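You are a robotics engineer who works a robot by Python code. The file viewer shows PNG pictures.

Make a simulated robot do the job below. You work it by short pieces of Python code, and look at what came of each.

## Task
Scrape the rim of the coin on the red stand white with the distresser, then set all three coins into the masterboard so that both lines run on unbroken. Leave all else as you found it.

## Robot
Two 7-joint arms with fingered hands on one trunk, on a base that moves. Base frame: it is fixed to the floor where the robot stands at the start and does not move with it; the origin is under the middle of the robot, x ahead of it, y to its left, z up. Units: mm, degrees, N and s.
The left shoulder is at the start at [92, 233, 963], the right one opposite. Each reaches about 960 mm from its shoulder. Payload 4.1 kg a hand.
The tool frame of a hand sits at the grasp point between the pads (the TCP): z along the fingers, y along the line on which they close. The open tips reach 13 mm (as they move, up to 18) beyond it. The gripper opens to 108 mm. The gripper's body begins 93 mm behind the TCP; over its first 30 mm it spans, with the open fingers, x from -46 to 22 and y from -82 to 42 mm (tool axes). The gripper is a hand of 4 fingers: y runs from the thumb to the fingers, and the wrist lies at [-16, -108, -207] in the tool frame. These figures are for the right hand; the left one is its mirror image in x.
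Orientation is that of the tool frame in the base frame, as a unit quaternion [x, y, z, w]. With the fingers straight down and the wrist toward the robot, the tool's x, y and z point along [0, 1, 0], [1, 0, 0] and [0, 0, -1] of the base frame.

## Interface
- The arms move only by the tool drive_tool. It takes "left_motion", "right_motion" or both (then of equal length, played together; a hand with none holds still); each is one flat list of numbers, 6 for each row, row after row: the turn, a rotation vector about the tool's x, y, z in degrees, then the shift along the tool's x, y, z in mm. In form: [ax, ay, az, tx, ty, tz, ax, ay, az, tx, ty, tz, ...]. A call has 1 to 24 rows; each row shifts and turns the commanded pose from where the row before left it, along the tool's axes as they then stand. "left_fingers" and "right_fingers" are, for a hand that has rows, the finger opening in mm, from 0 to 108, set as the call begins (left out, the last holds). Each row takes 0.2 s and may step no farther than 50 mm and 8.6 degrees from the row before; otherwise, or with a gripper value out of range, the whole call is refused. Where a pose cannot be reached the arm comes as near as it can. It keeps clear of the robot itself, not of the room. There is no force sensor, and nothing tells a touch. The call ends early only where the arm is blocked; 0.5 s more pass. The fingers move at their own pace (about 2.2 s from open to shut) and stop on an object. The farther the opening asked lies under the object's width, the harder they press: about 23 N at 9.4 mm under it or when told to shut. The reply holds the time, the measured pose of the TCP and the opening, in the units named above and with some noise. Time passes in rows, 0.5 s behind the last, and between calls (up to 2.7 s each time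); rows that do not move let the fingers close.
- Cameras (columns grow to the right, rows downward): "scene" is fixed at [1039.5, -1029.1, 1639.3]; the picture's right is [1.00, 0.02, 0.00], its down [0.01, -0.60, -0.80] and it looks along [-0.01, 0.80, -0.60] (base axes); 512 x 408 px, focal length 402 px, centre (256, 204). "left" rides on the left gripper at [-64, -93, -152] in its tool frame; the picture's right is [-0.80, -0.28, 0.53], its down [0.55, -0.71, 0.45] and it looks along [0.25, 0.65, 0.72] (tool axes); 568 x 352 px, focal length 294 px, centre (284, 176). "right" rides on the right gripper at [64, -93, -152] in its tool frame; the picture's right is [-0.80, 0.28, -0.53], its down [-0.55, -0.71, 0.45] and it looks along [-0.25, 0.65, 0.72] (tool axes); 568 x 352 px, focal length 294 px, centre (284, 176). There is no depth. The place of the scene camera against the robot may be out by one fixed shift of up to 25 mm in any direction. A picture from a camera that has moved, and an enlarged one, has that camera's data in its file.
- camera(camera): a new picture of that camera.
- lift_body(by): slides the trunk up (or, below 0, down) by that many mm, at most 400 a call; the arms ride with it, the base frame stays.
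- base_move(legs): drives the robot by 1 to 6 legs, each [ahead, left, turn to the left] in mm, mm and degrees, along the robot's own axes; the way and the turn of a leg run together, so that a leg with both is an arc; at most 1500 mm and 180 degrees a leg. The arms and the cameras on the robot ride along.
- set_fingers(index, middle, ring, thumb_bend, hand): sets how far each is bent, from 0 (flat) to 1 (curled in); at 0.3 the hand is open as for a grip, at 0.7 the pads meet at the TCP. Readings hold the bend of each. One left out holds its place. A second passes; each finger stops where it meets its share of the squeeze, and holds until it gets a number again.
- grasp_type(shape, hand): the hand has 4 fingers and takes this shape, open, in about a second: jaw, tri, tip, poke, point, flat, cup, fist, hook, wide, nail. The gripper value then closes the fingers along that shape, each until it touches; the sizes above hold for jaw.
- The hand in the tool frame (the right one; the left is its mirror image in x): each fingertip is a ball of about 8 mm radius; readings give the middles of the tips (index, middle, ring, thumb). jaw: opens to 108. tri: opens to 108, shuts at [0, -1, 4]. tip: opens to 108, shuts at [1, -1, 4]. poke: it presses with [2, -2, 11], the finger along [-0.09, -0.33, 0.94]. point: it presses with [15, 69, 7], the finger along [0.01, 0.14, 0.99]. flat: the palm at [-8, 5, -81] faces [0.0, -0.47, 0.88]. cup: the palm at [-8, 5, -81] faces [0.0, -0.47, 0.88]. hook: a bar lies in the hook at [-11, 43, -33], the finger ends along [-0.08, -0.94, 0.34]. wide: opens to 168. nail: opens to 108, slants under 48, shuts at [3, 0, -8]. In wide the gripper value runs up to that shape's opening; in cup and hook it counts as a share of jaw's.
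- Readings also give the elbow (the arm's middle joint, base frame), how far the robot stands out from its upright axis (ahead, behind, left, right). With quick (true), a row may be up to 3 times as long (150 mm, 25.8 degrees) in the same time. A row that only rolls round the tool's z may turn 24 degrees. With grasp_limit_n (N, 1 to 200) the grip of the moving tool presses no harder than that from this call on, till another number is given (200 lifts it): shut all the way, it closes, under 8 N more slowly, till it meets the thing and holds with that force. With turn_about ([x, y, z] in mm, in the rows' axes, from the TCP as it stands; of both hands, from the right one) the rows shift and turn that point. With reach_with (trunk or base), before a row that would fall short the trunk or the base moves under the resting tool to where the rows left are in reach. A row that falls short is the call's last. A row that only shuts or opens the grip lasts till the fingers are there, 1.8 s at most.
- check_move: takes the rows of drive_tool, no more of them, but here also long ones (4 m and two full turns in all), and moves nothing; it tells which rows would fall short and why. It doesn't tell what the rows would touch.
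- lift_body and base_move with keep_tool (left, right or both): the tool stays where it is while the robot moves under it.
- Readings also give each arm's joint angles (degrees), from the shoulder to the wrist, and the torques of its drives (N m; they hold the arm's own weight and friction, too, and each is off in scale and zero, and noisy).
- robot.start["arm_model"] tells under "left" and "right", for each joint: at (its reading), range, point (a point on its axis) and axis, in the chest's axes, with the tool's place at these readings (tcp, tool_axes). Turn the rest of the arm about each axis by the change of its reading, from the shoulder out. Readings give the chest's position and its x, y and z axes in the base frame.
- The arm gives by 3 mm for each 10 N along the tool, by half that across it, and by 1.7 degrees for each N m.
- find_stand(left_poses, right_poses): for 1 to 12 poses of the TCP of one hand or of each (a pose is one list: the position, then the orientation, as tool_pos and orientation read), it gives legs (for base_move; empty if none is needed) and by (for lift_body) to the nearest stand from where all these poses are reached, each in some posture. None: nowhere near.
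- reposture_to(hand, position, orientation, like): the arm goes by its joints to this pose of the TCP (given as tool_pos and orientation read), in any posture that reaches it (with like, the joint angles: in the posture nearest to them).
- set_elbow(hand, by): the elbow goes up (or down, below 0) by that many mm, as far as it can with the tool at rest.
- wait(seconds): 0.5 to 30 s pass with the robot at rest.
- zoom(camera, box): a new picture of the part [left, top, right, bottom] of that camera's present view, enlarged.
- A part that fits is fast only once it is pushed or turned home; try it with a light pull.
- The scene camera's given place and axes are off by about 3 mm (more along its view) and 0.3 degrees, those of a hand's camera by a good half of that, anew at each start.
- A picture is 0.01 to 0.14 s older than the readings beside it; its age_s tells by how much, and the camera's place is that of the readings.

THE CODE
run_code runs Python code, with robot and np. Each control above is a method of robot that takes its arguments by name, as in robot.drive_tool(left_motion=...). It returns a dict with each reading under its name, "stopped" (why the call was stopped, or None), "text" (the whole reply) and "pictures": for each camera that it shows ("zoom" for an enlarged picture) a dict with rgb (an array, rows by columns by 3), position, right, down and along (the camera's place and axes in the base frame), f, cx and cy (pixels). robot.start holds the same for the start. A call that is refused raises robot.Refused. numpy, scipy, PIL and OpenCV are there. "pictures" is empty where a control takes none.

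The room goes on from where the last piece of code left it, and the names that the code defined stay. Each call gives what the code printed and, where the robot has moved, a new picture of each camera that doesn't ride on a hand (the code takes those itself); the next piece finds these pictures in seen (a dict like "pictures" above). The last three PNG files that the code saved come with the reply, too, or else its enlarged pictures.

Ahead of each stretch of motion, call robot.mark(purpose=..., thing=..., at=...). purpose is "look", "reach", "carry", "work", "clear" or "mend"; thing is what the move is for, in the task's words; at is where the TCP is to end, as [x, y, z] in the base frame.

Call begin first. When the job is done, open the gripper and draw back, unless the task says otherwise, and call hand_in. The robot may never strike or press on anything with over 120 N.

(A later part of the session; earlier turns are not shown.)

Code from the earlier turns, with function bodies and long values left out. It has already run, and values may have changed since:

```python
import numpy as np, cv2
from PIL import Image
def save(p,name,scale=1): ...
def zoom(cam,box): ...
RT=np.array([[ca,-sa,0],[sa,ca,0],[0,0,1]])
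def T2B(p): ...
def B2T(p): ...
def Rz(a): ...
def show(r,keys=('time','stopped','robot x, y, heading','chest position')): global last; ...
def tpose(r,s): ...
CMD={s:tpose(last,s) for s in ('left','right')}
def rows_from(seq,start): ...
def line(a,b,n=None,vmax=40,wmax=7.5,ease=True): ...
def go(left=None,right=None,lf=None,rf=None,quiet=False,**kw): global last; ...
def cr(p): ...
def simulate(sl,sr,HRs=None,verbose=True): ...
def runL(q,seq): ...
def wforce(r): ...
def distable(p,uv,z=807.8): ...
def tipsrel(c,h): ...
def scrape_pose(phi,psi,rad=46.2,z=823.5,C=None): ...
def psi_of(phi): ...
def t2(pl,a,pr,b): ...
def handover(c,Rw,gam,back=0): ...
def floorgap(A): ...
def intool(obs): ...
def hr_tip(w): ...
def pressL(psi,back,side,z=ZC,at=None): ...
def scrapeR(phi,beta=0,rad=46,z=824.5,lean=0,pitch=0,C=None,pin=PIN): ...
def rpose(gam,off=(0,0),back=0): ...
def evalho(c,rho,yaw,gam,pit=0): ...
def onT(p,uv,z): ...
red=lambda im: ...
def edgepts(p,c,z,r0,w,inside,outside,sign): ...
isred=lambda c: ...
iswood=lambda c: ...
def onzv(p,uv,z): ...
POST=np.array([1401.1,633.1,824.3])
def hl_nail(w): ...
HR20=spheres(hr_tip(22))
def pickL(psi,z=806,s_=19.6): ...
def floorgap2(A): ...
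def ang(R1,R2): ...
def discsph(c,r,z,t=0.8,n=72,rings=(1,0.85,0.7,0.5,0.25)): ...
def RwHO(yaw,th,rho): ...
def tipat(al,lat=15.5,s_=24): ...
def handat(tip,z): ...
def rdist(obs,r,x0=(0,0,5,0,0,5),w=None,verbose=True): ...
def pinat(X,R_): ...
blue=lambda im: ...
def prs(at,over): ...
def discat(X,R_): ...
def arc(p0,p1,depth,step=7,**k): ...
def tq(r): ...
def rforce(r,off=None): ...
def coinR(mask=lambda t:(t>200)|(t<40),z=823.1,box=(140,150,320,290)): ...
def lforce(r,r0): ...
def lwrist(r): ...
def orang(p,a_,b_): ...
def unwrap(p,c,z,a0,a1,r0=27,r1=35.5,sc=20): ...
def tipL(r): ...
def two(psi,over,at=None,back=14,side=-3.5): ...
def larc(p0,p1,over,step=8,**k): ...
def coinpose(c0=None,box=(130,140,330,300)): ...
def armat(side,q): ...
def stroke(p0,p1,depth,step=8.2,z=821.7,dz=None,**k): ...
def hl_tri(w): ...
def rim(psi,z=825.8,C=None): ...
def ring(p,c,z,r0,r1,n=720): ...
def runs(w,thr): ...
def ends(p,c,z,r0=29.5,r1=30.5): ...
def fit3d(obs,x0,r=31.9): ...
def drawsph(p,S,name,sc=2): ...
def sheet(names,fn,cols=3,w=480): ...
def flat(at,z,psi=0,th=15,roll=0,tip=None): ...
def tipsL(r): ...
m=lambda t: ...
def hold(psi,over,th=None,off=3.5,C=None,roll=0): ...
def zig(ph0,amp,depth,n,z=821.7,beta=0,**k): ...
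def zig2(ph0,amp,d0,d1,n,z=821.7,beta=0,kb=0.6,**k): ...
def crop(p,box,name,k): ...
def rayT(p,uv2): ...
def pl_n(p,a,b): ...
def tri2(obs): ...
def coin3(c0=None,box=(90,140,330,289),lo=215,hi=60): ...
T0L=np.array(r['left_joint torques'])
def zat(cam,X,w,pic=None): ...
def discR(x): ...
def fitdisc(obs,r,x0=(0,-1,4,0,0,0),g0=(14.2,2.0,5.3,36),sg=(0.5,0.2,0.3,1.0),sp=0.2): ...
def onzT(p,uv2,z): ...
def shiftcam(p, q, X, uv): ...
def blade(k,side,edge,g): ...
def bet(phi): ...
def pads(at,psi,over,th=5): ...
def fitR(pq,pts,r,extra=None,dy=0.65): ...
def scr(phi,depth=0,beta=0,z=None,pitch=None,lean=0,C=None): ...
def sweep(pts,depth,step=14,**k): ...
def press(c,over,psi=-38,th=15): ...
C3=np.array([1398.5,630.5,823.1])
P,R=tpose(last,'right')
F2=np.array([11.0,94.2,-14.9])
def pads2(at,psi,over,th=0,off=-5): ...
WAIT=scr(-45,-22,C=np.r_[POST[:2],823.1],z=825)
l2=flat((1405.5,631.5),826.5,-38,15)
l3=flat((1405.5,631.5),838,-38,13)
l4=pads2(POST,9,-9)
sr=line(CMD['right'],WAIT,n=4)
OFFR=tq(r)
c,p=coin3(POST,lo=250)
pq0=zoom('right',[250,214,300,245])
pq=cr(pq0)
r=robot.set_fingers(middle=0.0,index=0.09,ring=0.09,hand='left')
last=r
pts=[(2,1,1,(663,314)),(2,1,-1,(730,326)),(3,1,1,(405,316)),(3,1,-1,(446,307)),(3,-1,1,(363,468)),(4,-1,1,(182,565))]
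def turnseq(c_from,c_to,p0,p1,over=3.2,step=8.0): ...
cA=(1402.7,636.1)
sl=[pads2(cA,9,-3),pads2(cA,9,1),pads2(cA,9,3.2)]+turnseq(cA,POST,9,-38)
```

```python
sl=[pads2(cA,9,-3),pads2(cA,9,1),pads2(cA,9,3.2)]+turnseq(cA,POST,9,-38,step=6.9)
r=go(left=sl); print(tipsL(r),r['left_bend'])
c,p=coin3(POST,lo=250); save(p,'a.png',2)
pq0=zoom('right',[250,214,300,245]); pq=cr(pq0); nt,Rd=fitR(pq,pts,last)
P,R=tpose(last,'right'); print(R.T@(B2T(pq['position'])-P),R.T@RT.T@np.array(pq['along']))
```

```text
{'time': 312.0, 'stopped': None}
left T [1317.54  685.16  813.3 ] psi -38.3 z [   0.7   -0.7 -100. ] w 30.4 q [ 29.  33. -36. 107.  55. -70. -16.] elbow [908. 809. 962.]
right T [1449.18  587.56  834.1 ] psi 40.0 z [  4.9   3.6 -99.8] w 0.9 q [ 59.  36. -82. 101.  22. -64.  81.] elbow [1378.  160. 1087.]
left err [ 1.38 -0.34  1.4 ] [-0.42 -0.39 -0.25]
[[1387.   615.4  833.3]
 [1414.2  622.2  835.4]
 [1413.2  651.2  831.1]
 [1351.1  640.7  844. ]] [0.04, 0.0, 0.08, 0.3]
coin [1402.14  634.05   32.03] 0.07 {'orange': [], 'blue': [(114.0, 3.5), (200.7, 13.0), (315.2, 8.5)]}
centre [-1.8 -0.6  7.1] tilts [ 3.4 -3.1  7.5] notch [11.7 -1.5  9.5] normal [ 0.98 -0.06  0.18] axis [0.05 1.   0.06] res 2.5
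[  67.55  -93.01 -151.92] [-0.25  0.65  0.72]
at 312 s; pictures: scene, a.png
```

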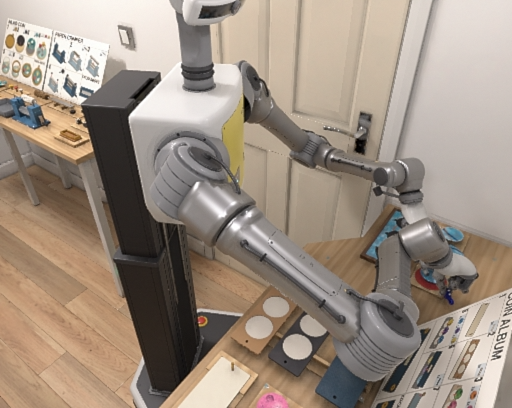

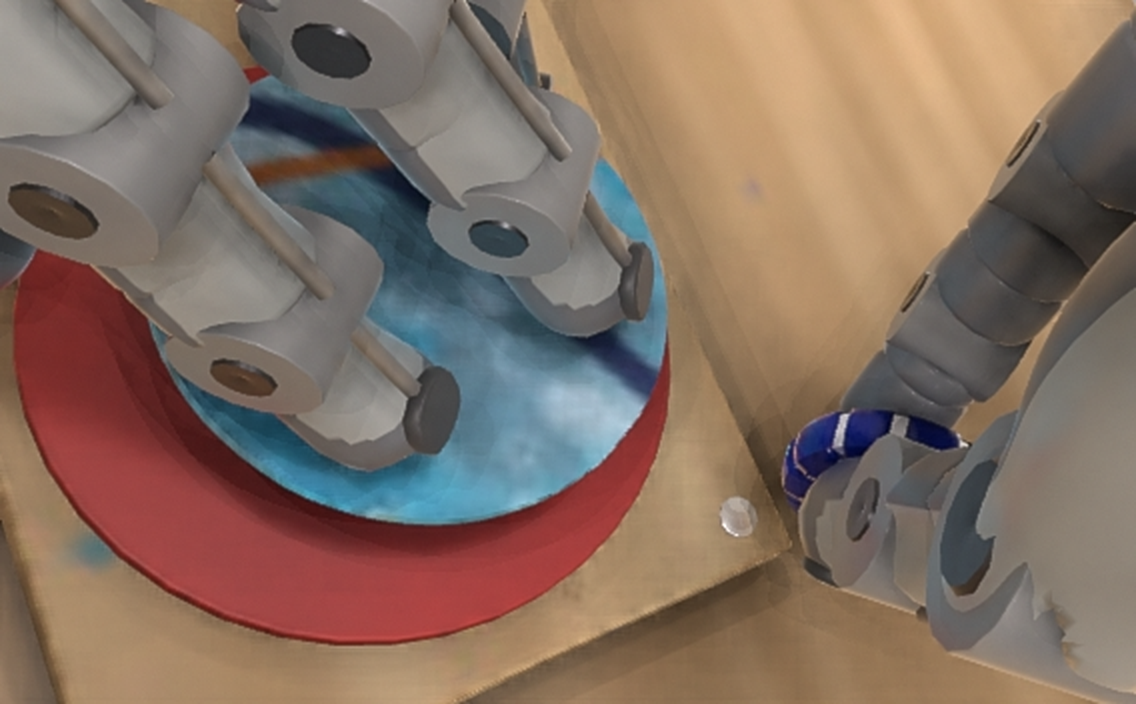

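```python
CP=np.r_[POST[:2],823.1]
for ph,d in ((-45,-22),(-25,-22),(-15,-22),(-5,-22)):
    B=scr(ph,d,C=CP,z=825)
    o=simulate([pads2(POST,p_,0) for p_ in (-20,0,15,25,35,45)],line(CMD['right'],B,n=1),HR20,verbose=False); print(ph,d,o[:,0].round(),o[:,4].round().min(),o[:,7].round(),o[:,5].round())
k=robot.check_move(left_motion=rows_from([pads2(POST,-38,-8)]+[pads2(POST,p_,-8) for p_ in np.arange(-30,41,7.8)],CMD['left'])); print(k['text'])
```

```text
-45 -22 [ 32.  28.  18.   4.  -9. -13.] 74.0 [766. 700. 650. 619. 590. 564.] [0. 0. 0. 0. 0. 0.]
-25 -22 [36. 32. 29. 27. 18.  4.] 50.0 [766. 700. 650. 619. 590. 564.] [0. 0. 0. 0. 0. 0.]
-15 -22 [35. 35. 31. 29. 27. 18.] 35.0 [766. 700. 650. 619. 590. 564.] [0. 0. 0. 0. 0. 0.]
-5 -22 [35. 36. 33. 31. 29. 27.] 27.0 [766. 700. 650. 619. 590. 564.] [0. 0. 0. 0. 0. 0.]
left hand would fall short: row 11 (row 11: the arm would meet the other arm; short by 14.0 mm and 8.0 degrees; the last pose is in reach with the trunk moved by 50.0 mm; with reach_with the robot looks for a place from which the rows are in reach)
left fingertips at the last pose, as now bent (base frame): [[1510.0, -295.0, 837.0], [1529.0, -271.0, 843.0], [1505.0, -253.0, 836.0], [1470.0, -302.0, 852.0]]
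at 313 s; pictures: scene
```

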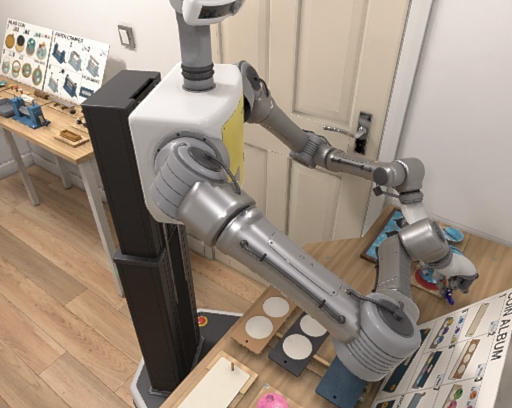

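```python
WAIT=scr(-12,-22,C=CP,z=825)
cA=(1402.1,634.0)
sl=[pads2(POST,-38,-5),pads2(POST,-34,-11)]+[pads2(cA,p_,-11) for p_ in np.linspace(-34,35,10)[1:]]
sr=[scr(p_,-22,C=CP,z=825) for p_ in np.linspace(-45,-12,6)[1:]]
print(simulate(sl,sr,HR20,verbose=False).min(0).round())
robot.mark(purpose='reach',thing='coin on the red stand',at=list(T2B(sl[-1][0])))
r=go(left=sl,right=sr); print(tipsL(r),r['left_bend'],r['left_fingertips'])
c,p=coin3(POST,lo=250); save(p,'a.png',2)
```

```text
[  27.   46.  145.   98.   32.    0.    0.  604.  874. 1097.  -98.  -57.]
{'time': 316.2, 'stopped': None}
left T [1326.47  567.66  824.1 ] psi 35.0 z [  -0.    -0.2 -100. ] w 28.1 q [  25.    8.  -51.  108.   -9. -100.   64.] elbow [949. 657. 892.]
right T [1465.93  620.55  833.1 ] psi 72.8 z [  2.    5.4 -99.8] w 0.9 q [ 69.  38. -91.  91.  45. -32.  46.] elbow [1397.  178. 1150.]
left err [-0.68 -0.44 -2.  ] [-0.11  0.02 -0.01]
right err [-0.74  1.1  -0.  ] [-0.27 -0.12 -0.25]
[[1410.2  611.6  839.3]
 [1414.8  642.2  844.9]
 [1385.8  649.7  839.1]
 [1379.   587.2  854.1]] [0.07, 0.0, 0.08, 0.31] [[-12.0, 93.8, -15.3], [10.4, 115.1, -21.0], [33.2, 95.6, -15.2], [-14.2, 54.2, -30.1]]
coin [1397.51  634.45   31.87] 0.07 {'orange': [(27.3, 6.5)], 'blue': [(264.9, 8.0), (280.2, 19.0), (316.3, 11.0)]}
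at 316 s; pictures: scene, a.png
```

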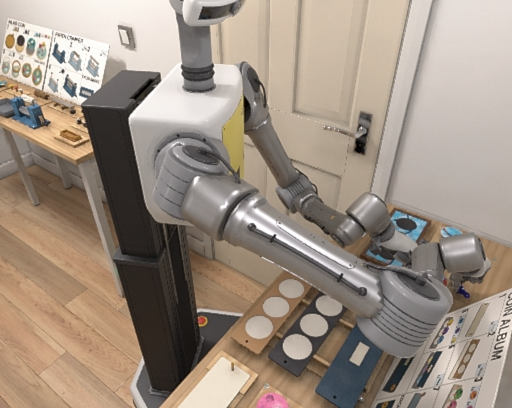

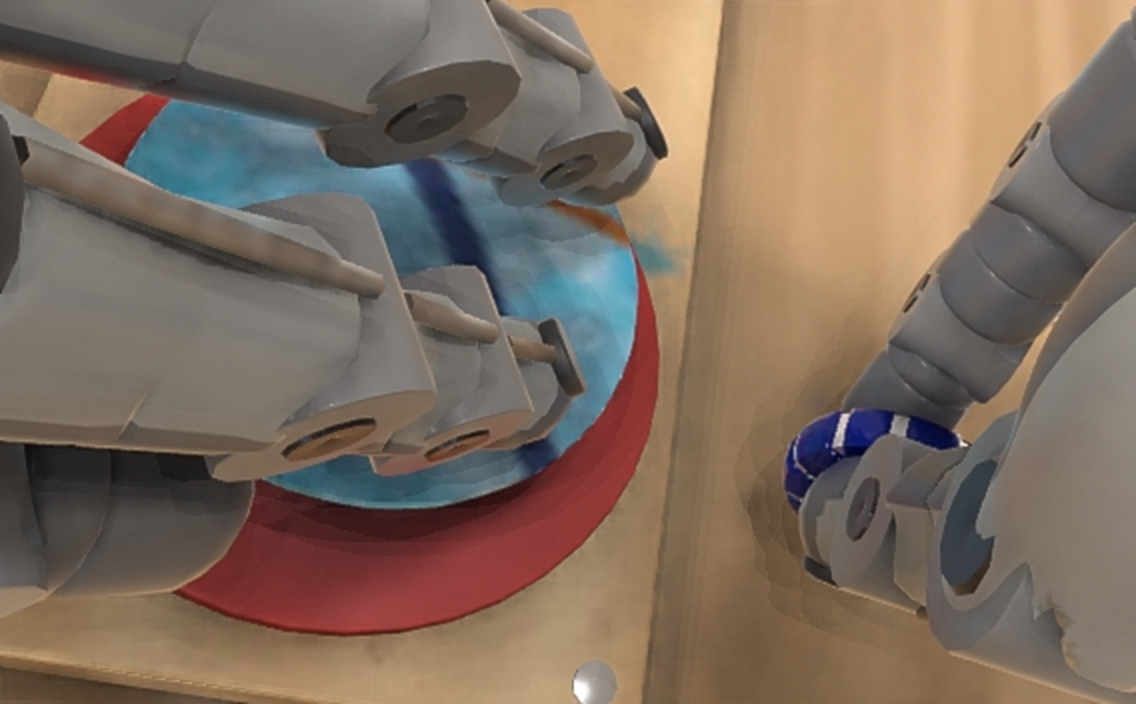

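```python
cA=(1397.5,634.5); cT=(1403.0,632.0)
sl=[pads2(cA,35,-3),pads2(cA,35,0.5),pads2(cA,35,2.5)]+turnseq(cA,cT,35,-36,over=2.8,step=6.9)
robot.mark(purpose='work',thing='coin on the red stand',at=list(T2B(sl[-1][0])))
sl+=[pads2(cT,-36,-4),pads2(cT,-36,-12)]
r=go(left=sl); print(tipsL(r),r['left_bend'])
c,p=coin3(POST,lo=250); save(p,'a.png',2)
```

```text
!! time: 320.0
left_tool_pos: [1450.9, -197.5, 812.4]
left_orientation: [0.967, 0.254, 0.005, 0.015]
left_gripper_width: 28.8
left_shape: fingers
left_bend: [0.06, 0.0, 0.1, 0.31]
left_fingertips: [[-10.2, 95.1, -17.0], [10.4, 115.1, -21.0], [28.1, 94.4, -16.5], [-14.2, 54.2, -30.1]]
left_joint angles: [29.8, 38.6, -47.7, 113.8, 42.4, -61.4, 9.5]
left_joint torques: [9.88, 7.83, 10.25, 5.96, -0.72, 0.84, -0.01]
left_elbow: [1208.0, 182.9, 975.2]
right_tool_pos: [1559.7, -318.9, 833.2]
right_orientation: [0.436, 0.899, 0.025, 0.014]
right_gripper_width: 0.8
right_shape: tip
right_bend: [0.7, 1.0, 1.0, 0.69]
right_fingertips: [[0.7, 7.1, 4.1], [-9.2, -1.8, -63.2], [-26.4, -4.2, -70.9], [1.9, -10.1, 2.8]]
right_joint angles: [69.3, 37.5, -91.2, 90.8, 44.7, -32.1, 46.4]
right_joint torques: [21.96, 10.03, 13.15, 0.61, -1.07, 0.37, -0.04]
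right_elbow: [1252.7, -644.3, 1147.4]
left joints allow a turn about the tool's z of: [170.0, -110.0]
trunk travel left (down, up): [-737.0, 203.0]
robot x, y, heading: [869.6, -218.7, -7.2]
stands out: [755.0, 289.0, 522.0, 450.0]
chest position: [873.5, -217.0, 1229.8]
chest axes: [[0.9916, -0.1294, -0.0042], [0.1294, 0.9916, -0.0006], [0.0042, 0.0001, 1.0]]
stopped in row 14 (left hand): the arm was blocked; the commanded pose is now the measured one
{'time': 320.0, 'stopped': 'stopped in row 14 (left hand): the arm was blocked; the commanded pose is now the measured one'}
left T [1307.59  659.03  812.4 ] psi -26.1 z [  2.9  -1.2 -99.9] w 28.8 q [ 30.  39. -48. 114.  42. -61.  10.] elbow [892. 835. 975.]
right T [1466.02  620.61  833.2 ] psi 72.8 z [  2.    5.4 -99.8] w 0.8 q [ 69.  38. -91.  91.  45. -32.  46.] elbow [1397.  179. 1147.]
left err [ -8.69 -22.38 -14.7 ] [-0.83 -1.61  9.93]
[[1388.   608.3  832.4]
 [1414.9  618.1  837. ]
 [1404.2  643.   831.9]
 [1349.1  622.8  844.2]] [0.06, 0.0, 0.1, 0.31]
coin [1406.98  633.2    31.58] 1.2 {'orange': [], 'blue': [(144.8, 6.0), (162.8, 10.5), (254.7, 12.0)]}
at 320 s; pictures: scene, a.png
```

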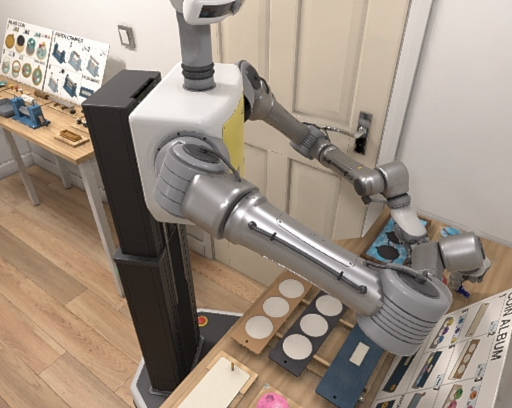

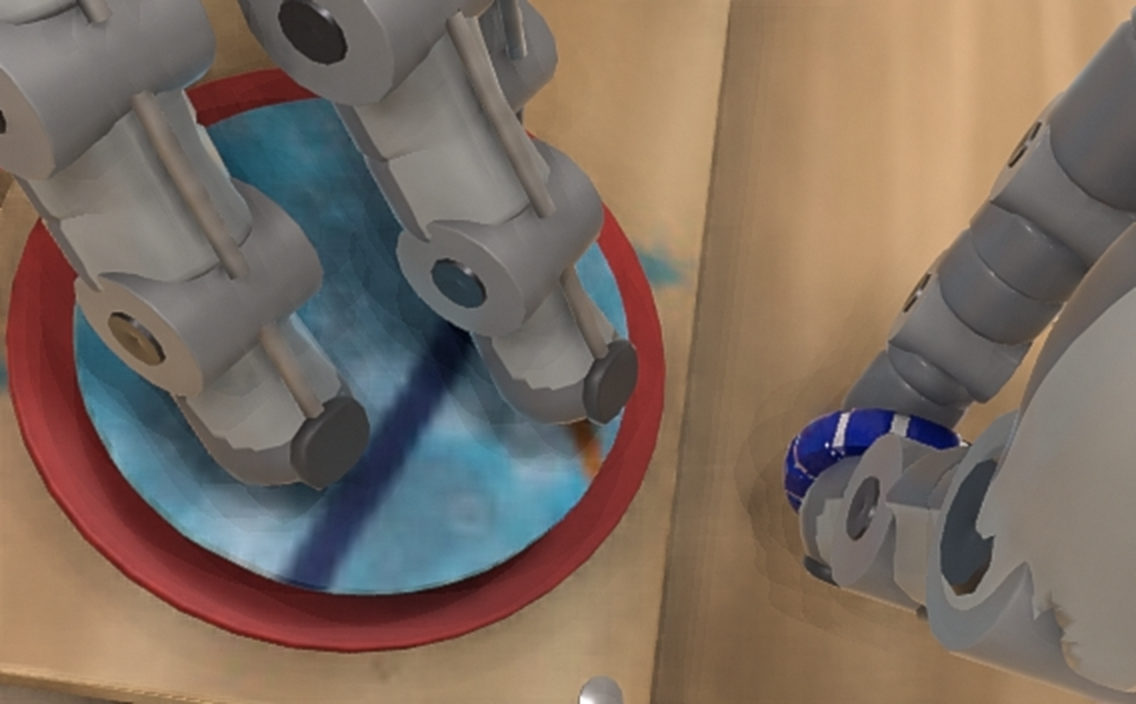

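```python
CMD['left']=tpose(last,'left'); CMD['right']=CMD['right']
zb_=zoom('scene',[290,90,400,178]); save(zb_,'b.png',2)
robot.mark(purpose='mend',thing='left elbow, away from the door handle',at=list(T2B(CMD['left'][0])))
r=robot.set_elbow(hand='left',by=-90); show(r); print(tipsL(r))
zh2=zoom('scene',[310,95,390,159]); save(zh2,'s.png',2)
S0_=robot.start['pictures']['scene']; im=Image.fromarray(S0_['rgb'][95:159,310:390]).resize((1024,819),Image.LANCZOS); im.save('c.png')
```

```text
{'time': 321.4, 'stopped': None, 'robot x, y, heading': [869.5, -219.1, -7.3], 'chest position': [874.4, -218.3, 1230.3]}
left T [1309.08  659.33  811.1 ] psi -26.1 z [   2.8   -1.4 -100. ] w 29.1 q [ 19.  17. -24. 112.  35. -81. -12.] elbow [893. 711. 890.]
right T [1467.44  619.77  834.1 ] psi 72.8 z [  2.    5.4 -99.8] w 0.9 q [ 69.  38. -91.  91.  45. -32.  46.] elbow [1397.  179. 1147.]
[[1389.5  608.6  831. ]
 [1416.4  618.4  835.7]
 [1407.1  646.9  829.4]
 [1350.7  623.2  842.9]]
at 321 s; pictures: scene, b.png, s.png, c.png
```

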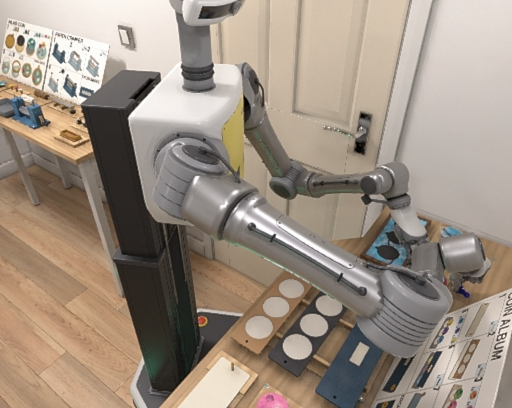

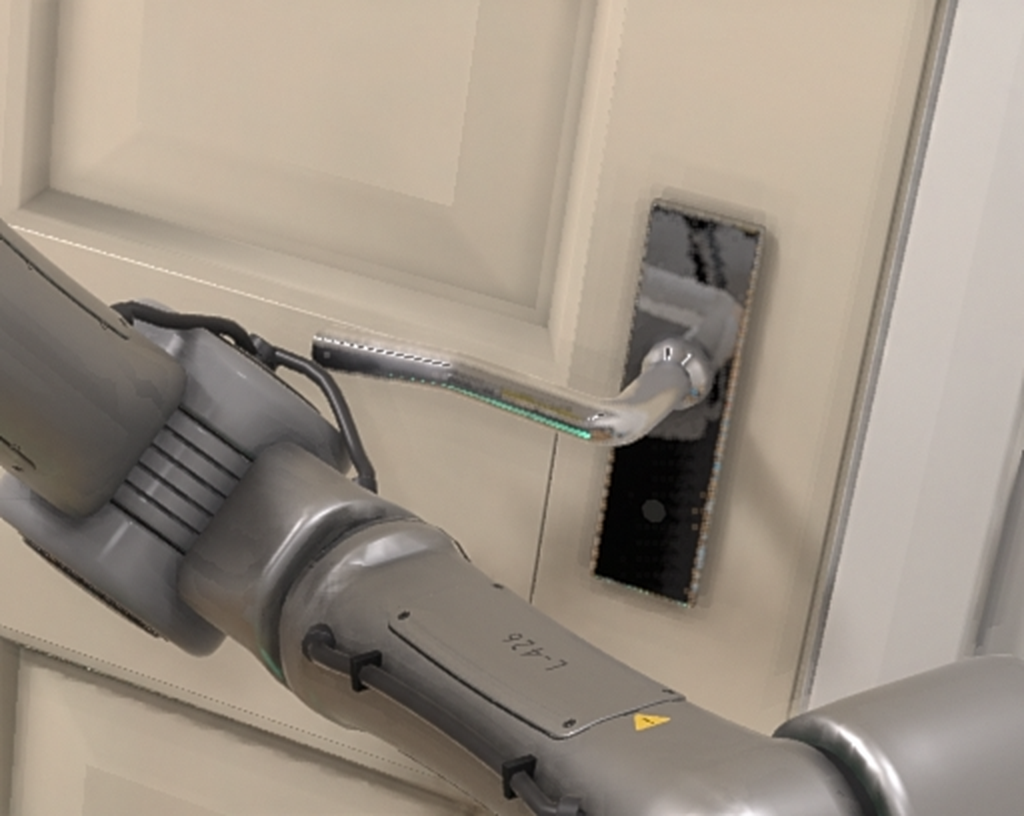

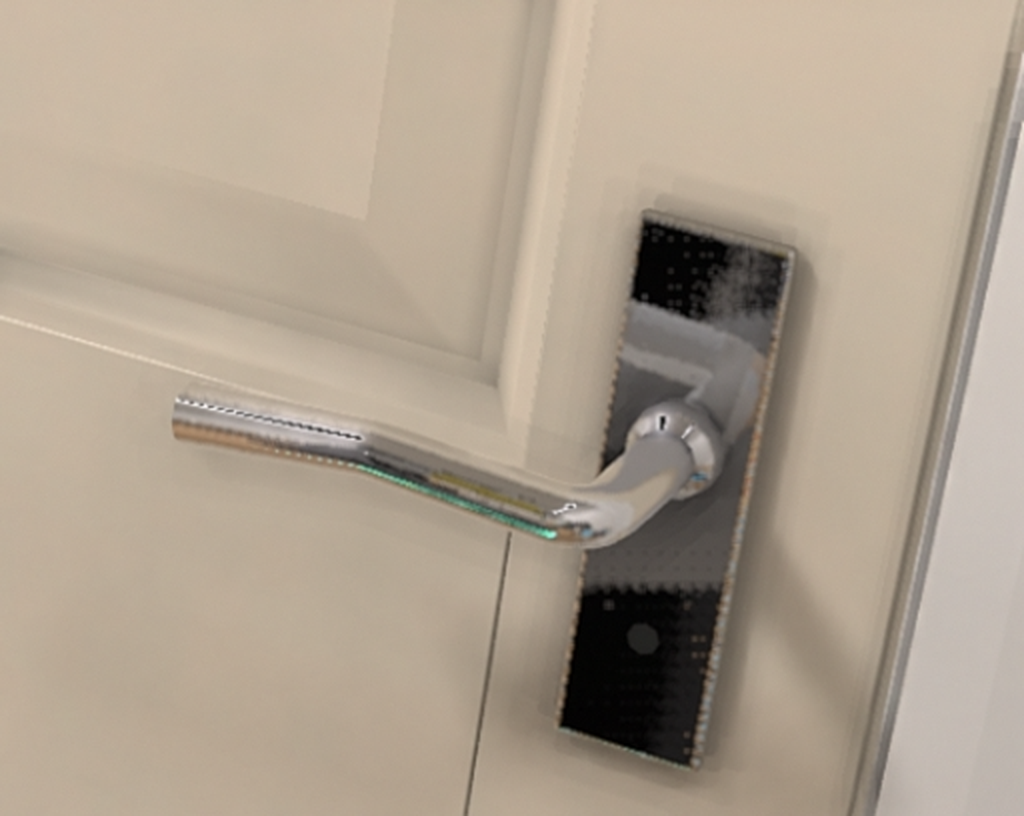

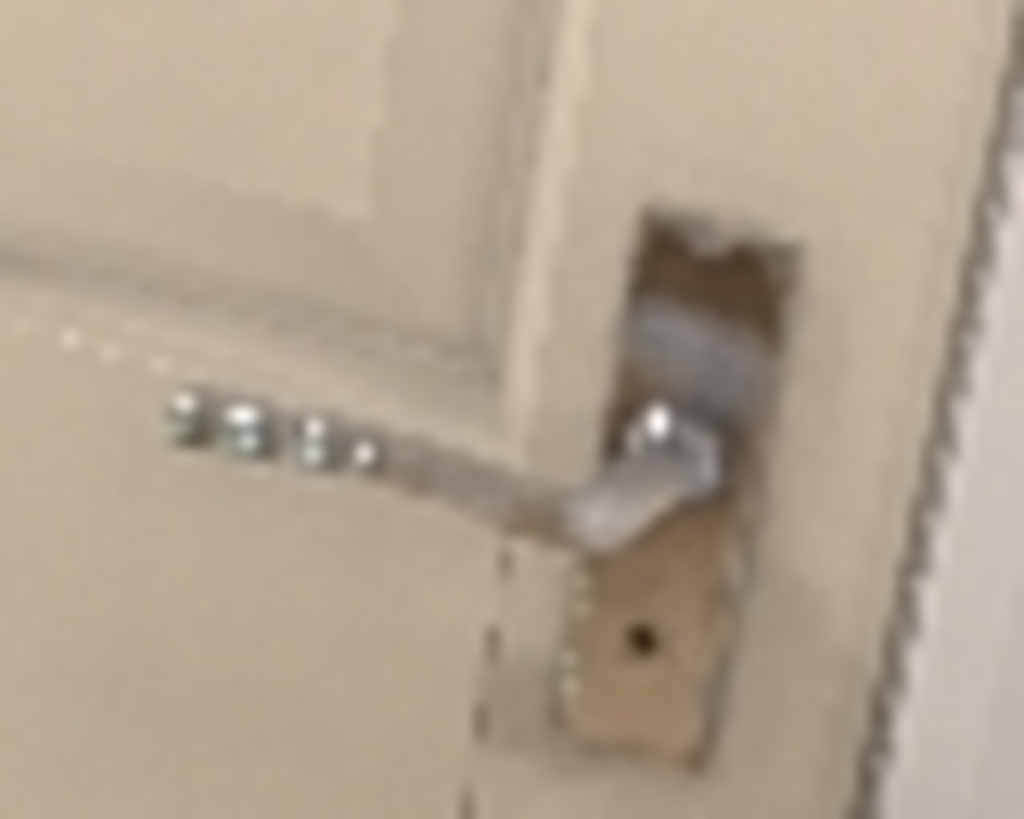

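```python
print(runL(np.array([25.,8,-51,108,-9,-100,64]),[pads2(cA,35,2.5)]+turnseq(cA,cT,35,-36,over=2.8,step=6.9))[[0,4,8,9,10,11]])
CMD['left']=tpose(last,'left')
_go=go
def go(left=None,right=None,mingap=35,**k):
    if left and len(left)>1:
        o=runL(np.array(last['left_joint angles']),left); g=min(o[:,-1].min(),o[:,-2].min())
        print('left elbow at end',o[-1,8:11],'least gap to wall/handle',o[:,-2].min(),o[:,-1].min(),'ik err',o[:,7].max())
        assert g>=mingap, 'elbow too near the wall or handle'
    return _go(left=left,right=right,**k)
c,p=coin3((1396,622),lo=220,hi=30); save(p,'a.png',2)
```

```text
[[  24    9  -52  106   -9  -98   64    0  947  658  888  201  177]
 [  24   22  -50  115    7  -84   47    0  907  736  905  123  110]
 [  29   37  -48  115   36  -66   18    0  892  824  965   35   13]
 [  31   39  -48  112   44  -63    9    0  896  838  981   21   -8]
 [  33   40  -48  110   51  -61    1    0  902  847  994   12  -26]
 [  35   41  -49  108   57  -60   -5    0  909  853 1004    6  -38]]
coin [1396.57  621.21   30.75] 0.17 {'orange': [(354.0, 7.5)], 'blue': [(110.9, 6.0), (132.3, 10.5)]}
at 321 s; pictures: a.png
```

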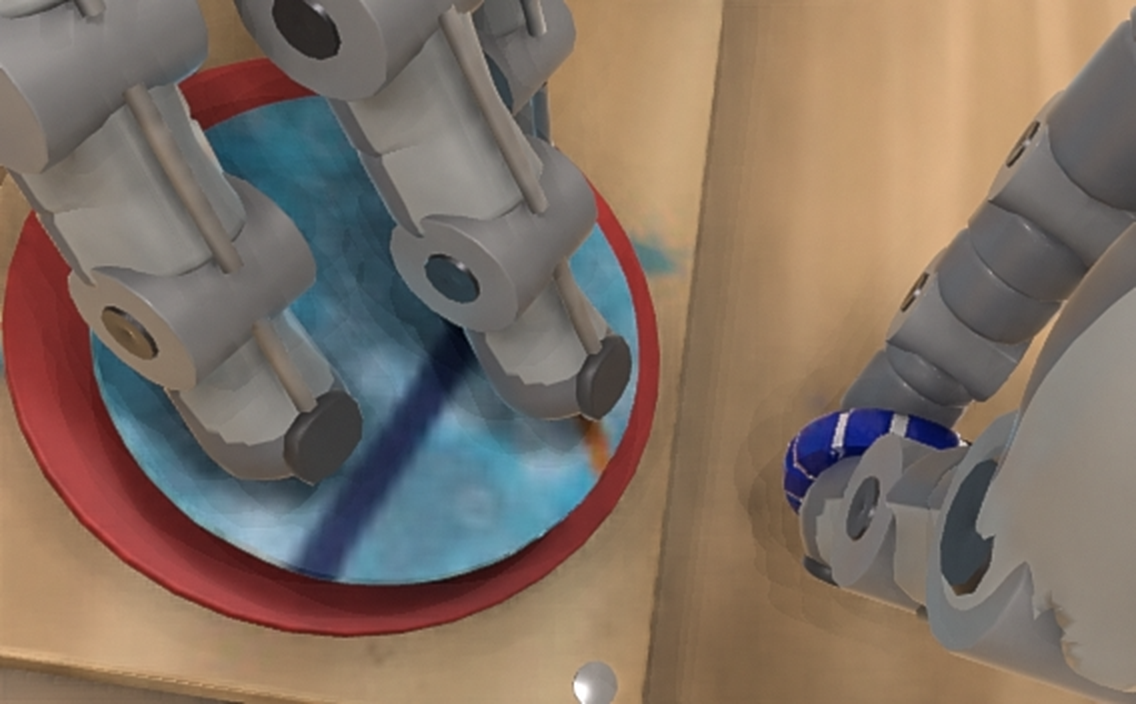

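```python
P0,R0=CMD['left']; cN=np.array([1396.8,621.5]); psi0=-26.1
mid=(P0+R0@F2)[:2]; rel=mid-cN; print(rel)
cT=np.array([1402.5,632.0]); sl=[]
for t,k in zip((0.1,0.3,0.5,0.7,0.88,1.0),(0.35,0.7,0.9,1,1,1)):
    d=-31*t; cc_=cN+(cT-cN)*k; m_=cc_+Rz(d)[:2,:2]@rel
    sl.append(flat(m_,827.0,psi0+d,0,tip=F2))
sl+=[(sl[-1][0]+[0,0,6],sl[-1][1]),(sl[-1][0]+[0,0,14],sl[-1][1])]
robot.mark(purpose='work',thing='coin on the red stand',at=list(T2B(sl[-1][0])))
print(simulate(sl,[CMD['right']],HR20,verbose=False).min(0).round())
r=go(left=sl,right=[CMD['right']]); print(tipsL(r),r['left_bend'])
c,p=coin3(POST,lo=220,hi=30); save(p,'a.png',2)
```

```text
[1.28 6.54]
[  21.   46.  162.   98.   32.    0.    0.  722.  898. 1147.  -87.  -31.]
left elbow at end [968 775 957] least gap to wall/handle 46 46 ik err 0
{'time': 323.5, 'stopped': None}
left T [1346.89  710.07  825.8 ] psi -57.0 z [  -0.2   -0.1 -100. ] w 28.8 q [ 34.  24. -23.  93.  65. -86. -44.] elbow [964. 779. 960.]
right T [1467.36  619.71  834.3 ] psi 72.7 z [  2.    5.4 -99.8] w 0.9 q [ 69.  38. -91.  91.  45. -32.  46.] elbow [1396.  179. 1148.]
left err [ 0.33  0.   -0.3 ] [-0.06  0.1   0.11]
right err [0.69 0.26 1.2 ] [-0.27 -0.12 -0.35]
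[[1390.2  624.8  842.8]
 [1418.4  619.2  846.8]
 [1425.   649.2  841.4]
 [1364.6  656.9  855.9]] [0.06, 0.0, 0.09, 0.31]
coin [1406.72  634.63   31.85] 0.06 {'orange': [(311.0, 6.0)], 'blue': [(238.8, 8.0)]}
at 324 s; pictures: scene, a.png
```

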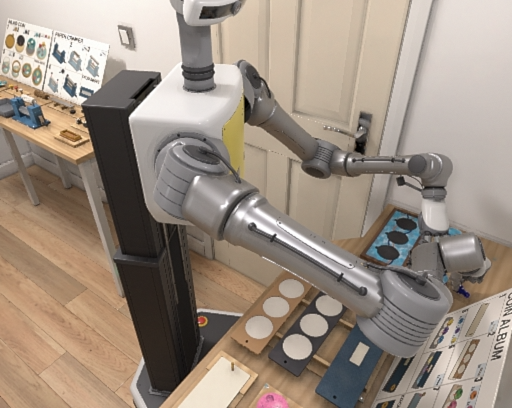

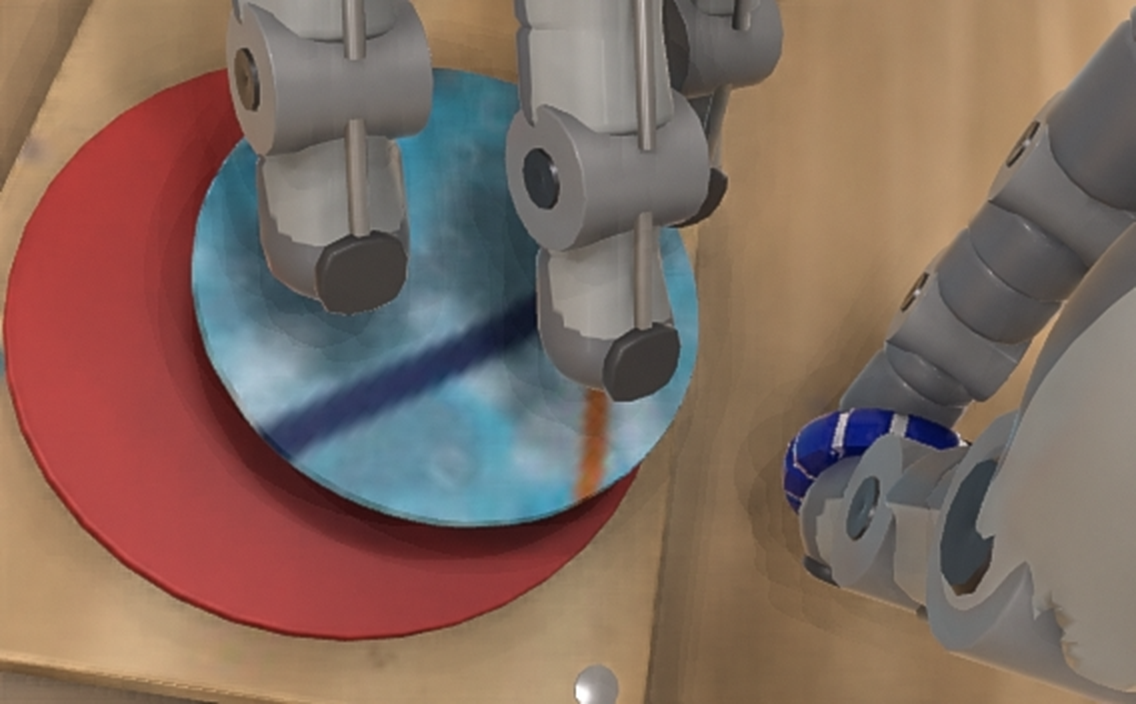

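```python
cA=(1406.7,634.6); cT=(1401.5,632.0)
sl=[pads2(cA,-57,-3,off=-3),pads2(cA,-57,1,off=-3),pads2(cA,-57,2.8,off=-3)]+[pads2(np.array(cA)+(np.array(cT)-cA)*k,-57+17*k,2.8,off=-3) for k in (0.3,0.7,1.0)]+[pads2(cT,-40,-4,off=-3),pads2(cT,-40,-12,off=-5)]
robot.mark(purpose='work',thing='coin on the red stand',at=list(T2B(sl[-1][0])))
r=go(left=sl,right=[CMD['right']]); print(tipsL(r),r['left_bend'])
r=robot.grasp_type(shape='flat',hand='left'); last=r; print(r['left_bend'],tipsL(r))
c,p=coin3(POST,lo=220,hi=30); save(p,'a.png',2)
```

```text
left elbow at end [923 753 920] least gap to wall/handle 46 45 ik err 0
{'time': 325.6, 'stopped': None}
left T [1317.41  686.41  827.3 ] psi -39.9 z [  -0.2   -0.4 -100. ] w 28.8 q [ 26.  22. -23. 107.  51. -84. -24.] elbow [920. 755. 920.]
right T [1467.25  619.88  834.3 ] psi 72.8 z [  2.    5.4 -99.8] w 0.9 q [ 69.  38. -91.  91.  45. -32.  46.] elbow [1396.  179. 1148.]
left err [-1.03 -0.93  0.2 ] [-0.24  0.09  0.13]
right err [0.58 0.42 1.2 ] [-0.27 -0.12 -0.25]
[[1382.7  615.4  844.3]
 [1412.4  620.7  848.4]
 [1410.   651.3  843. ]
 [1350.   640.9  857.5]] [0.06, 0.0, 0.09, 0.31]
[0.01, 0.0, 0.0, 0.3] [[1386.7  611.2  848.9]
 [1412.5  620.5  848.3]
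 [1420.3  645.5  853.5]
 [1350.   640.8  857.3]]
coin [1400.2   632.24   31.64] 0.04 {'orange': [(168.4, 4.5), (328.7, 6.0)], 'blue': [(256.0, 7.5)]}
at 327 s; pictures: scene, a.png
```

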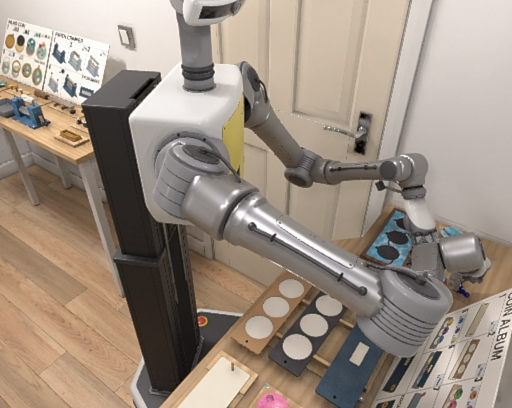

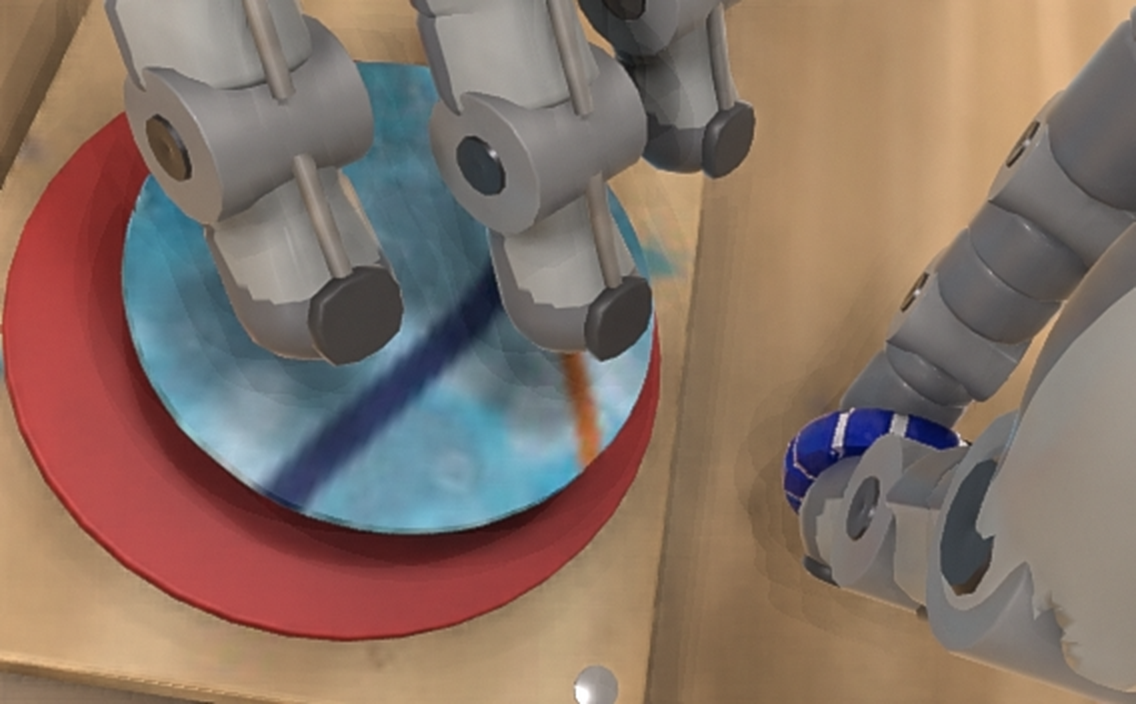

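```python
NOTCH=np.array([11.9,-1.6,8.9]); YAW=4.5; PIT=-3.5
def holddown(c0,psi=-40,phi=-12,over=28):
    global C3,OFFR
    C3=np.array([c0[0]+2.7,c0[1]+0.3,823.1])
    sl=line(CMD['left'],press(c0,-3,psi),n=3)+[press(c0,2,psi)]+line(press(c0,2,psi),press(c0,over,psi),n=4)
    sr=[CMD['right']]*3+line(CMD['right'],scr(phi,-6),n=5)
    robot.mark(purpose='reach',thing='rim of the coin on the red stand',at=list(T2B(sr[-1][0])))
    r=go(left=sl,right=sr); print(tipsL(r),r['left_bend'],np.array(r['left_joint torques'])-T0L); OFFR=tq(r)
    c,p=coin3(C3,lo=235,hi=45); save(p,'a.png',2); C3=np.r_[c[:2],823.1]
    o=simulate([tpose(last,'left')],sweep([12,-99],5,step=14),HR20,verbose=False); print(o[:,[0,4]].round().T)
holddown((1400.2,632.2))
```

```text
left elbow at end [944 764 937] least gap to wall/handle 91 63 ik err 0
{'time': 329.4, 'stopped': None}
left T [1302.09  700.76  821.5 ] psi -39.7 z [-12.9  12.7 -98.3] w 0.1 q [ 29.  24. -28. 106.  47. -90. -21.] elbow [933. 768. 936.]
right T [1451.39  623.54  832.1 ] psi 73.2 z [  1.8   5.3 -99.8] w 0.9 q [ 68.  37. -91.  92.  43. -33.  48.] elbow [1396.  179. 1142.]
left err [ 2.79 -2.31 10.14] [-2.29 -4.06  0.08]
right err [-0.49  1.33  0.12] [-0.29 -0.02 -0.34]
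[[1377.7  620.   831.7]
 [1404.5  630.   828.6]
 [1408.8  657.9  829.5]
 [1337.9  652.   841.1]] [0.0, 0.0, 0.0, 0.3] [ -6.45   3.45  -4.69 -10.22  -0.15  -3.46  -0.03]
coin [1403.38  628.46   31.87] 0.08 {'orange': [(326.8, 6.0)], 'blue': [(58.7, 8.0), (131.0, 5.0), (207.3, 5.5), (255.7, 8.5)]}
[[ 20.  26.  31.  31.  28.  23.  18.   9.]
 [ 36.  48.  74.  93.  97. 100. 104. 108.]]
at 329 s; pictures: scene, a.png
```

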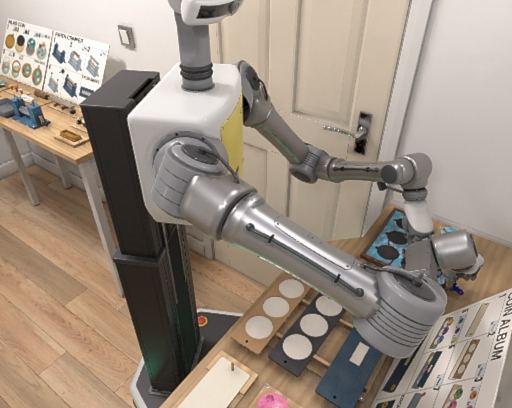

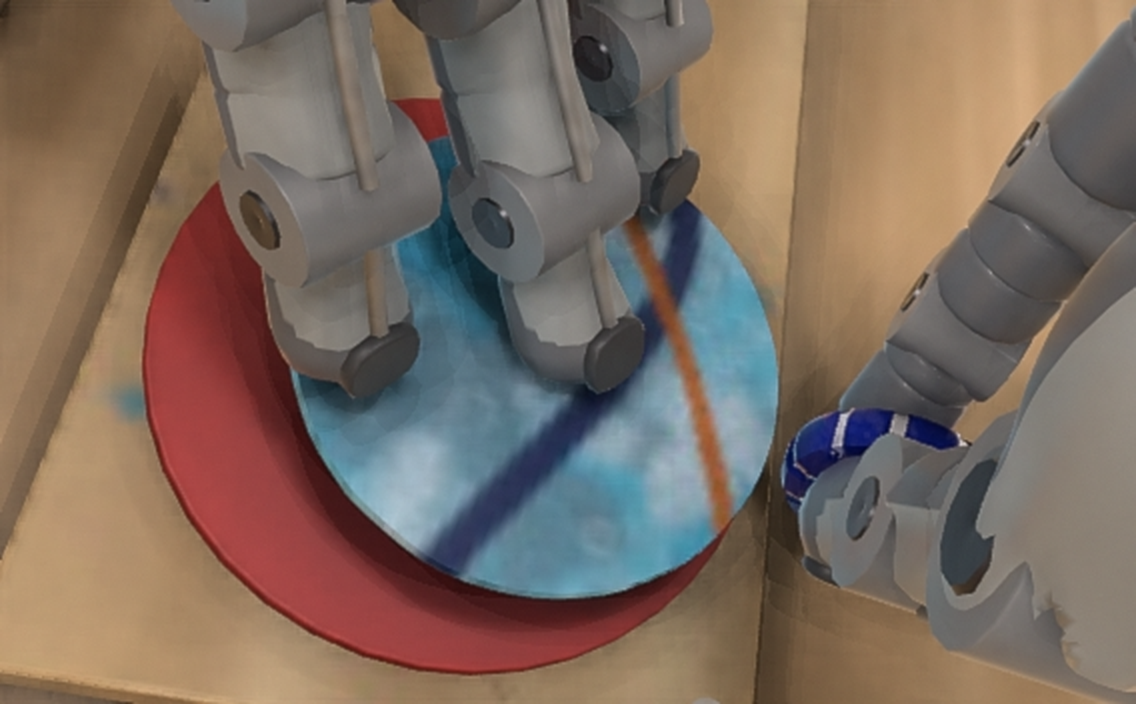

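```python
def look(lo=270,hi=50):
    r=last; print(tipsL(r)[1],np.array(r['right_fingertips'])[[0,3]].tolist(),'F',rforce(r)[0])
    c,p=coin3(C3,lo=lo,hi=hi); save(p,'a.png',2)
    P,R=tpose(last,'right'); n_=P+R@NOTCH; d=n_[:2]-c[:2]; print('notch',n_, np.linalg.norm(d).round(1),'phi',np.degrees(np.arctan2(d[1],d[0])).round(1))
    p1=zoom('right',[235,208,305,251]); save(p1,'r.png',2); return c
sr=[scr(-12,-1),scr(-10,2),scr(-4,4)]+sweep([-4,14,-99],5.5,step=11)
robot.mark(purpose='work',thing='rim of the coin on the red stand',at=list(T2B(sr[-1][0])))
r=go(left=[CMD['left']],right=sr,quick=True); c=look()
```

```text
{'time': 333.1, 'stopped': None}
left T [1303.9   698.48  824.6 ] psi -39.7 z [-11.6  11.8 -98.6] w 0.1 q [ 29.  24. -27. 106.  48. -90. -21.] elbow [931. 766. 933.]
right T [1401.53  588.91  833.3 ] psi 0.2 z [  5.8  -0.6 -99.8] w 0.5 q [  56.   21.  -78.   98.   21. -102.  111.] elbow [1339.  239. 1039.]
left err [ 4.6  -4.58 13.24] [-2.81 -4.84  0.07]
right err [ 1.24 -1.38  1.32] [-0.33  0.17  0.08]
[1401.7  631.3  826.7] [[2.1, 7.2, 3.8], [1.9, -10.1, 2.8]] F [-3.5  1.7]
coin [1402.85  631.81   32.23] 0.07 {'orange': [(217.9, 1.5), (328.6, 6.0)], 'blue': [(258.9, 15.0), (276.5, 18.0), (287.0, 1.5)]}
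notch [1400.41  600.75  824.25] 31.1 phi -94.5
at 333 s; pictures: scene, a.png, r.png
```

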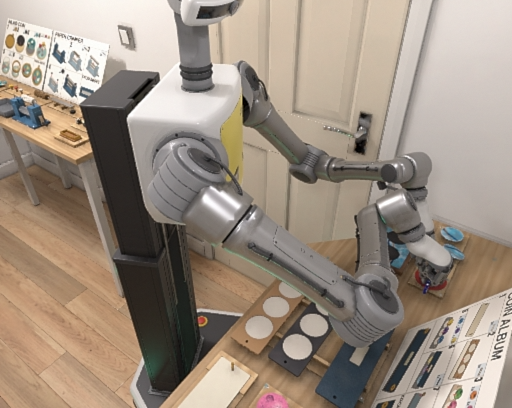

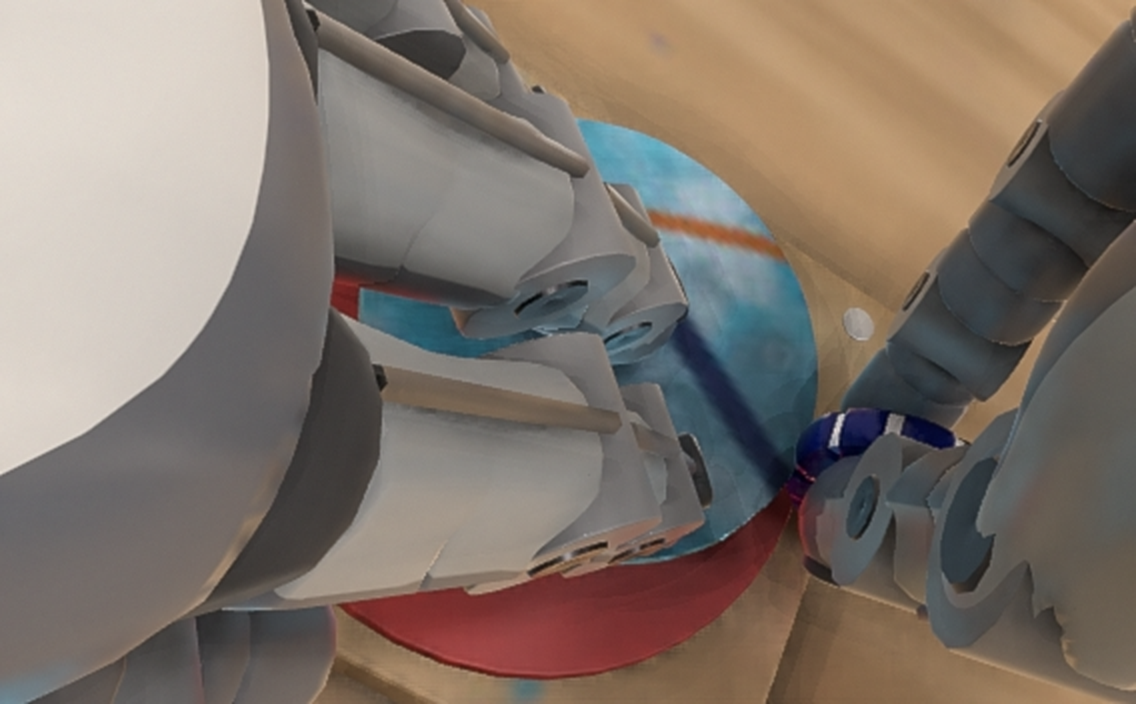

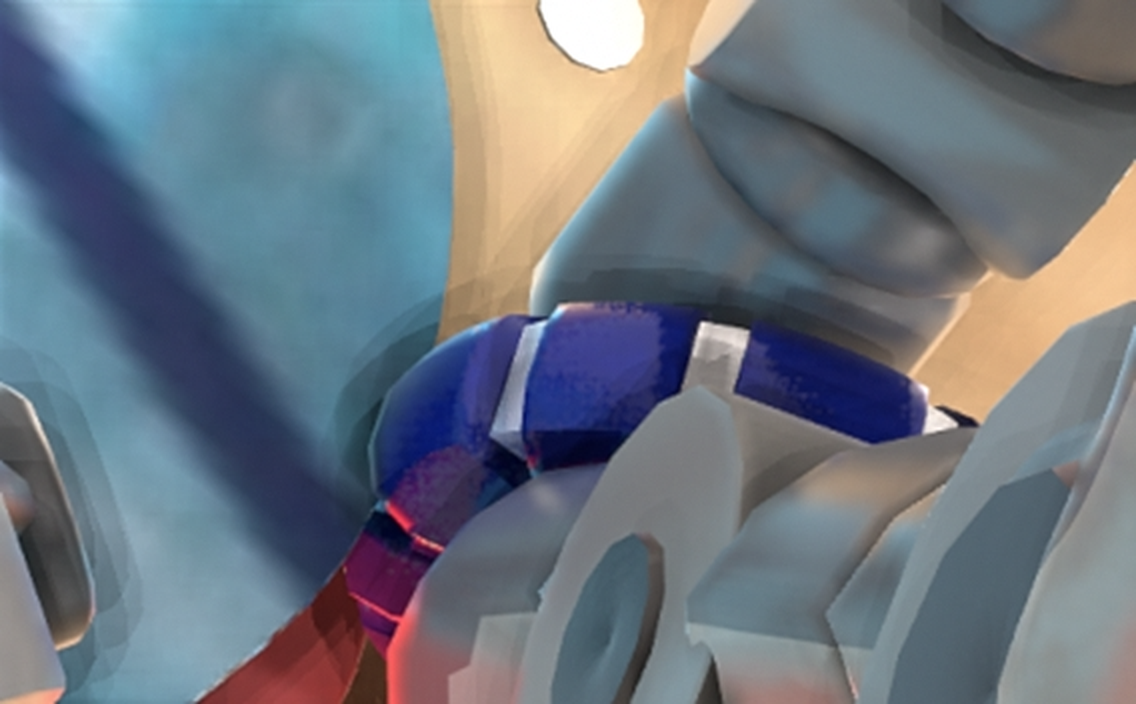

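```python
C3=np.array([1402.0,630.6,823.1])
sr=sweep([-99,14,-99,14],5.8,step=14.2); print(len(sr))
robot.mark(purpose='work',thing='rim of the coin on the red stand',at=list(T2B(sr[-1][0])))
r=go(left=[CMD['left']],right=sr,quick=True); c=look(lo=235)
```

```text
24
{'time': 338.7, 'stopped': None}
left T [1303.41  701.66  825.3 ] psi -39.3 z [-11.1  11.8 -98.7] w 0.1 q [ 28.  23. -27. 106.  47. -90. -21.] elbow [929. 764. 930.]
right T [1441.97  640.24  834.3 ] psi 94.7 z [  0.1   6.4 -99.8] w 0.4 q [  87.   32. -114.   86.   88.   -8.    9.] elbow [1394.  253. 1244.]
left err [ 4.11 -1.4  13.94] [-2.79 -5.21  0.49]
right err [2.68 1.25 2.32] [ 0.17 -0.32 -0.01]
[1400.3  635.5  827.3] [[2.1, 7.2, 3.8], [1.9, -10.1, 2.8]] F [-6.9  1.7]
coin [1398.71  635.24   32.11] 0.08 {'orange': [(336.8, 6.0)], 'blue': [(204.4, 2.0), (265.2, 7.5)]}
notch [1430.24  638.24  825.25] 31.7 phi 5.4
at 339 s; pictures: scene, a.png, r.png
```

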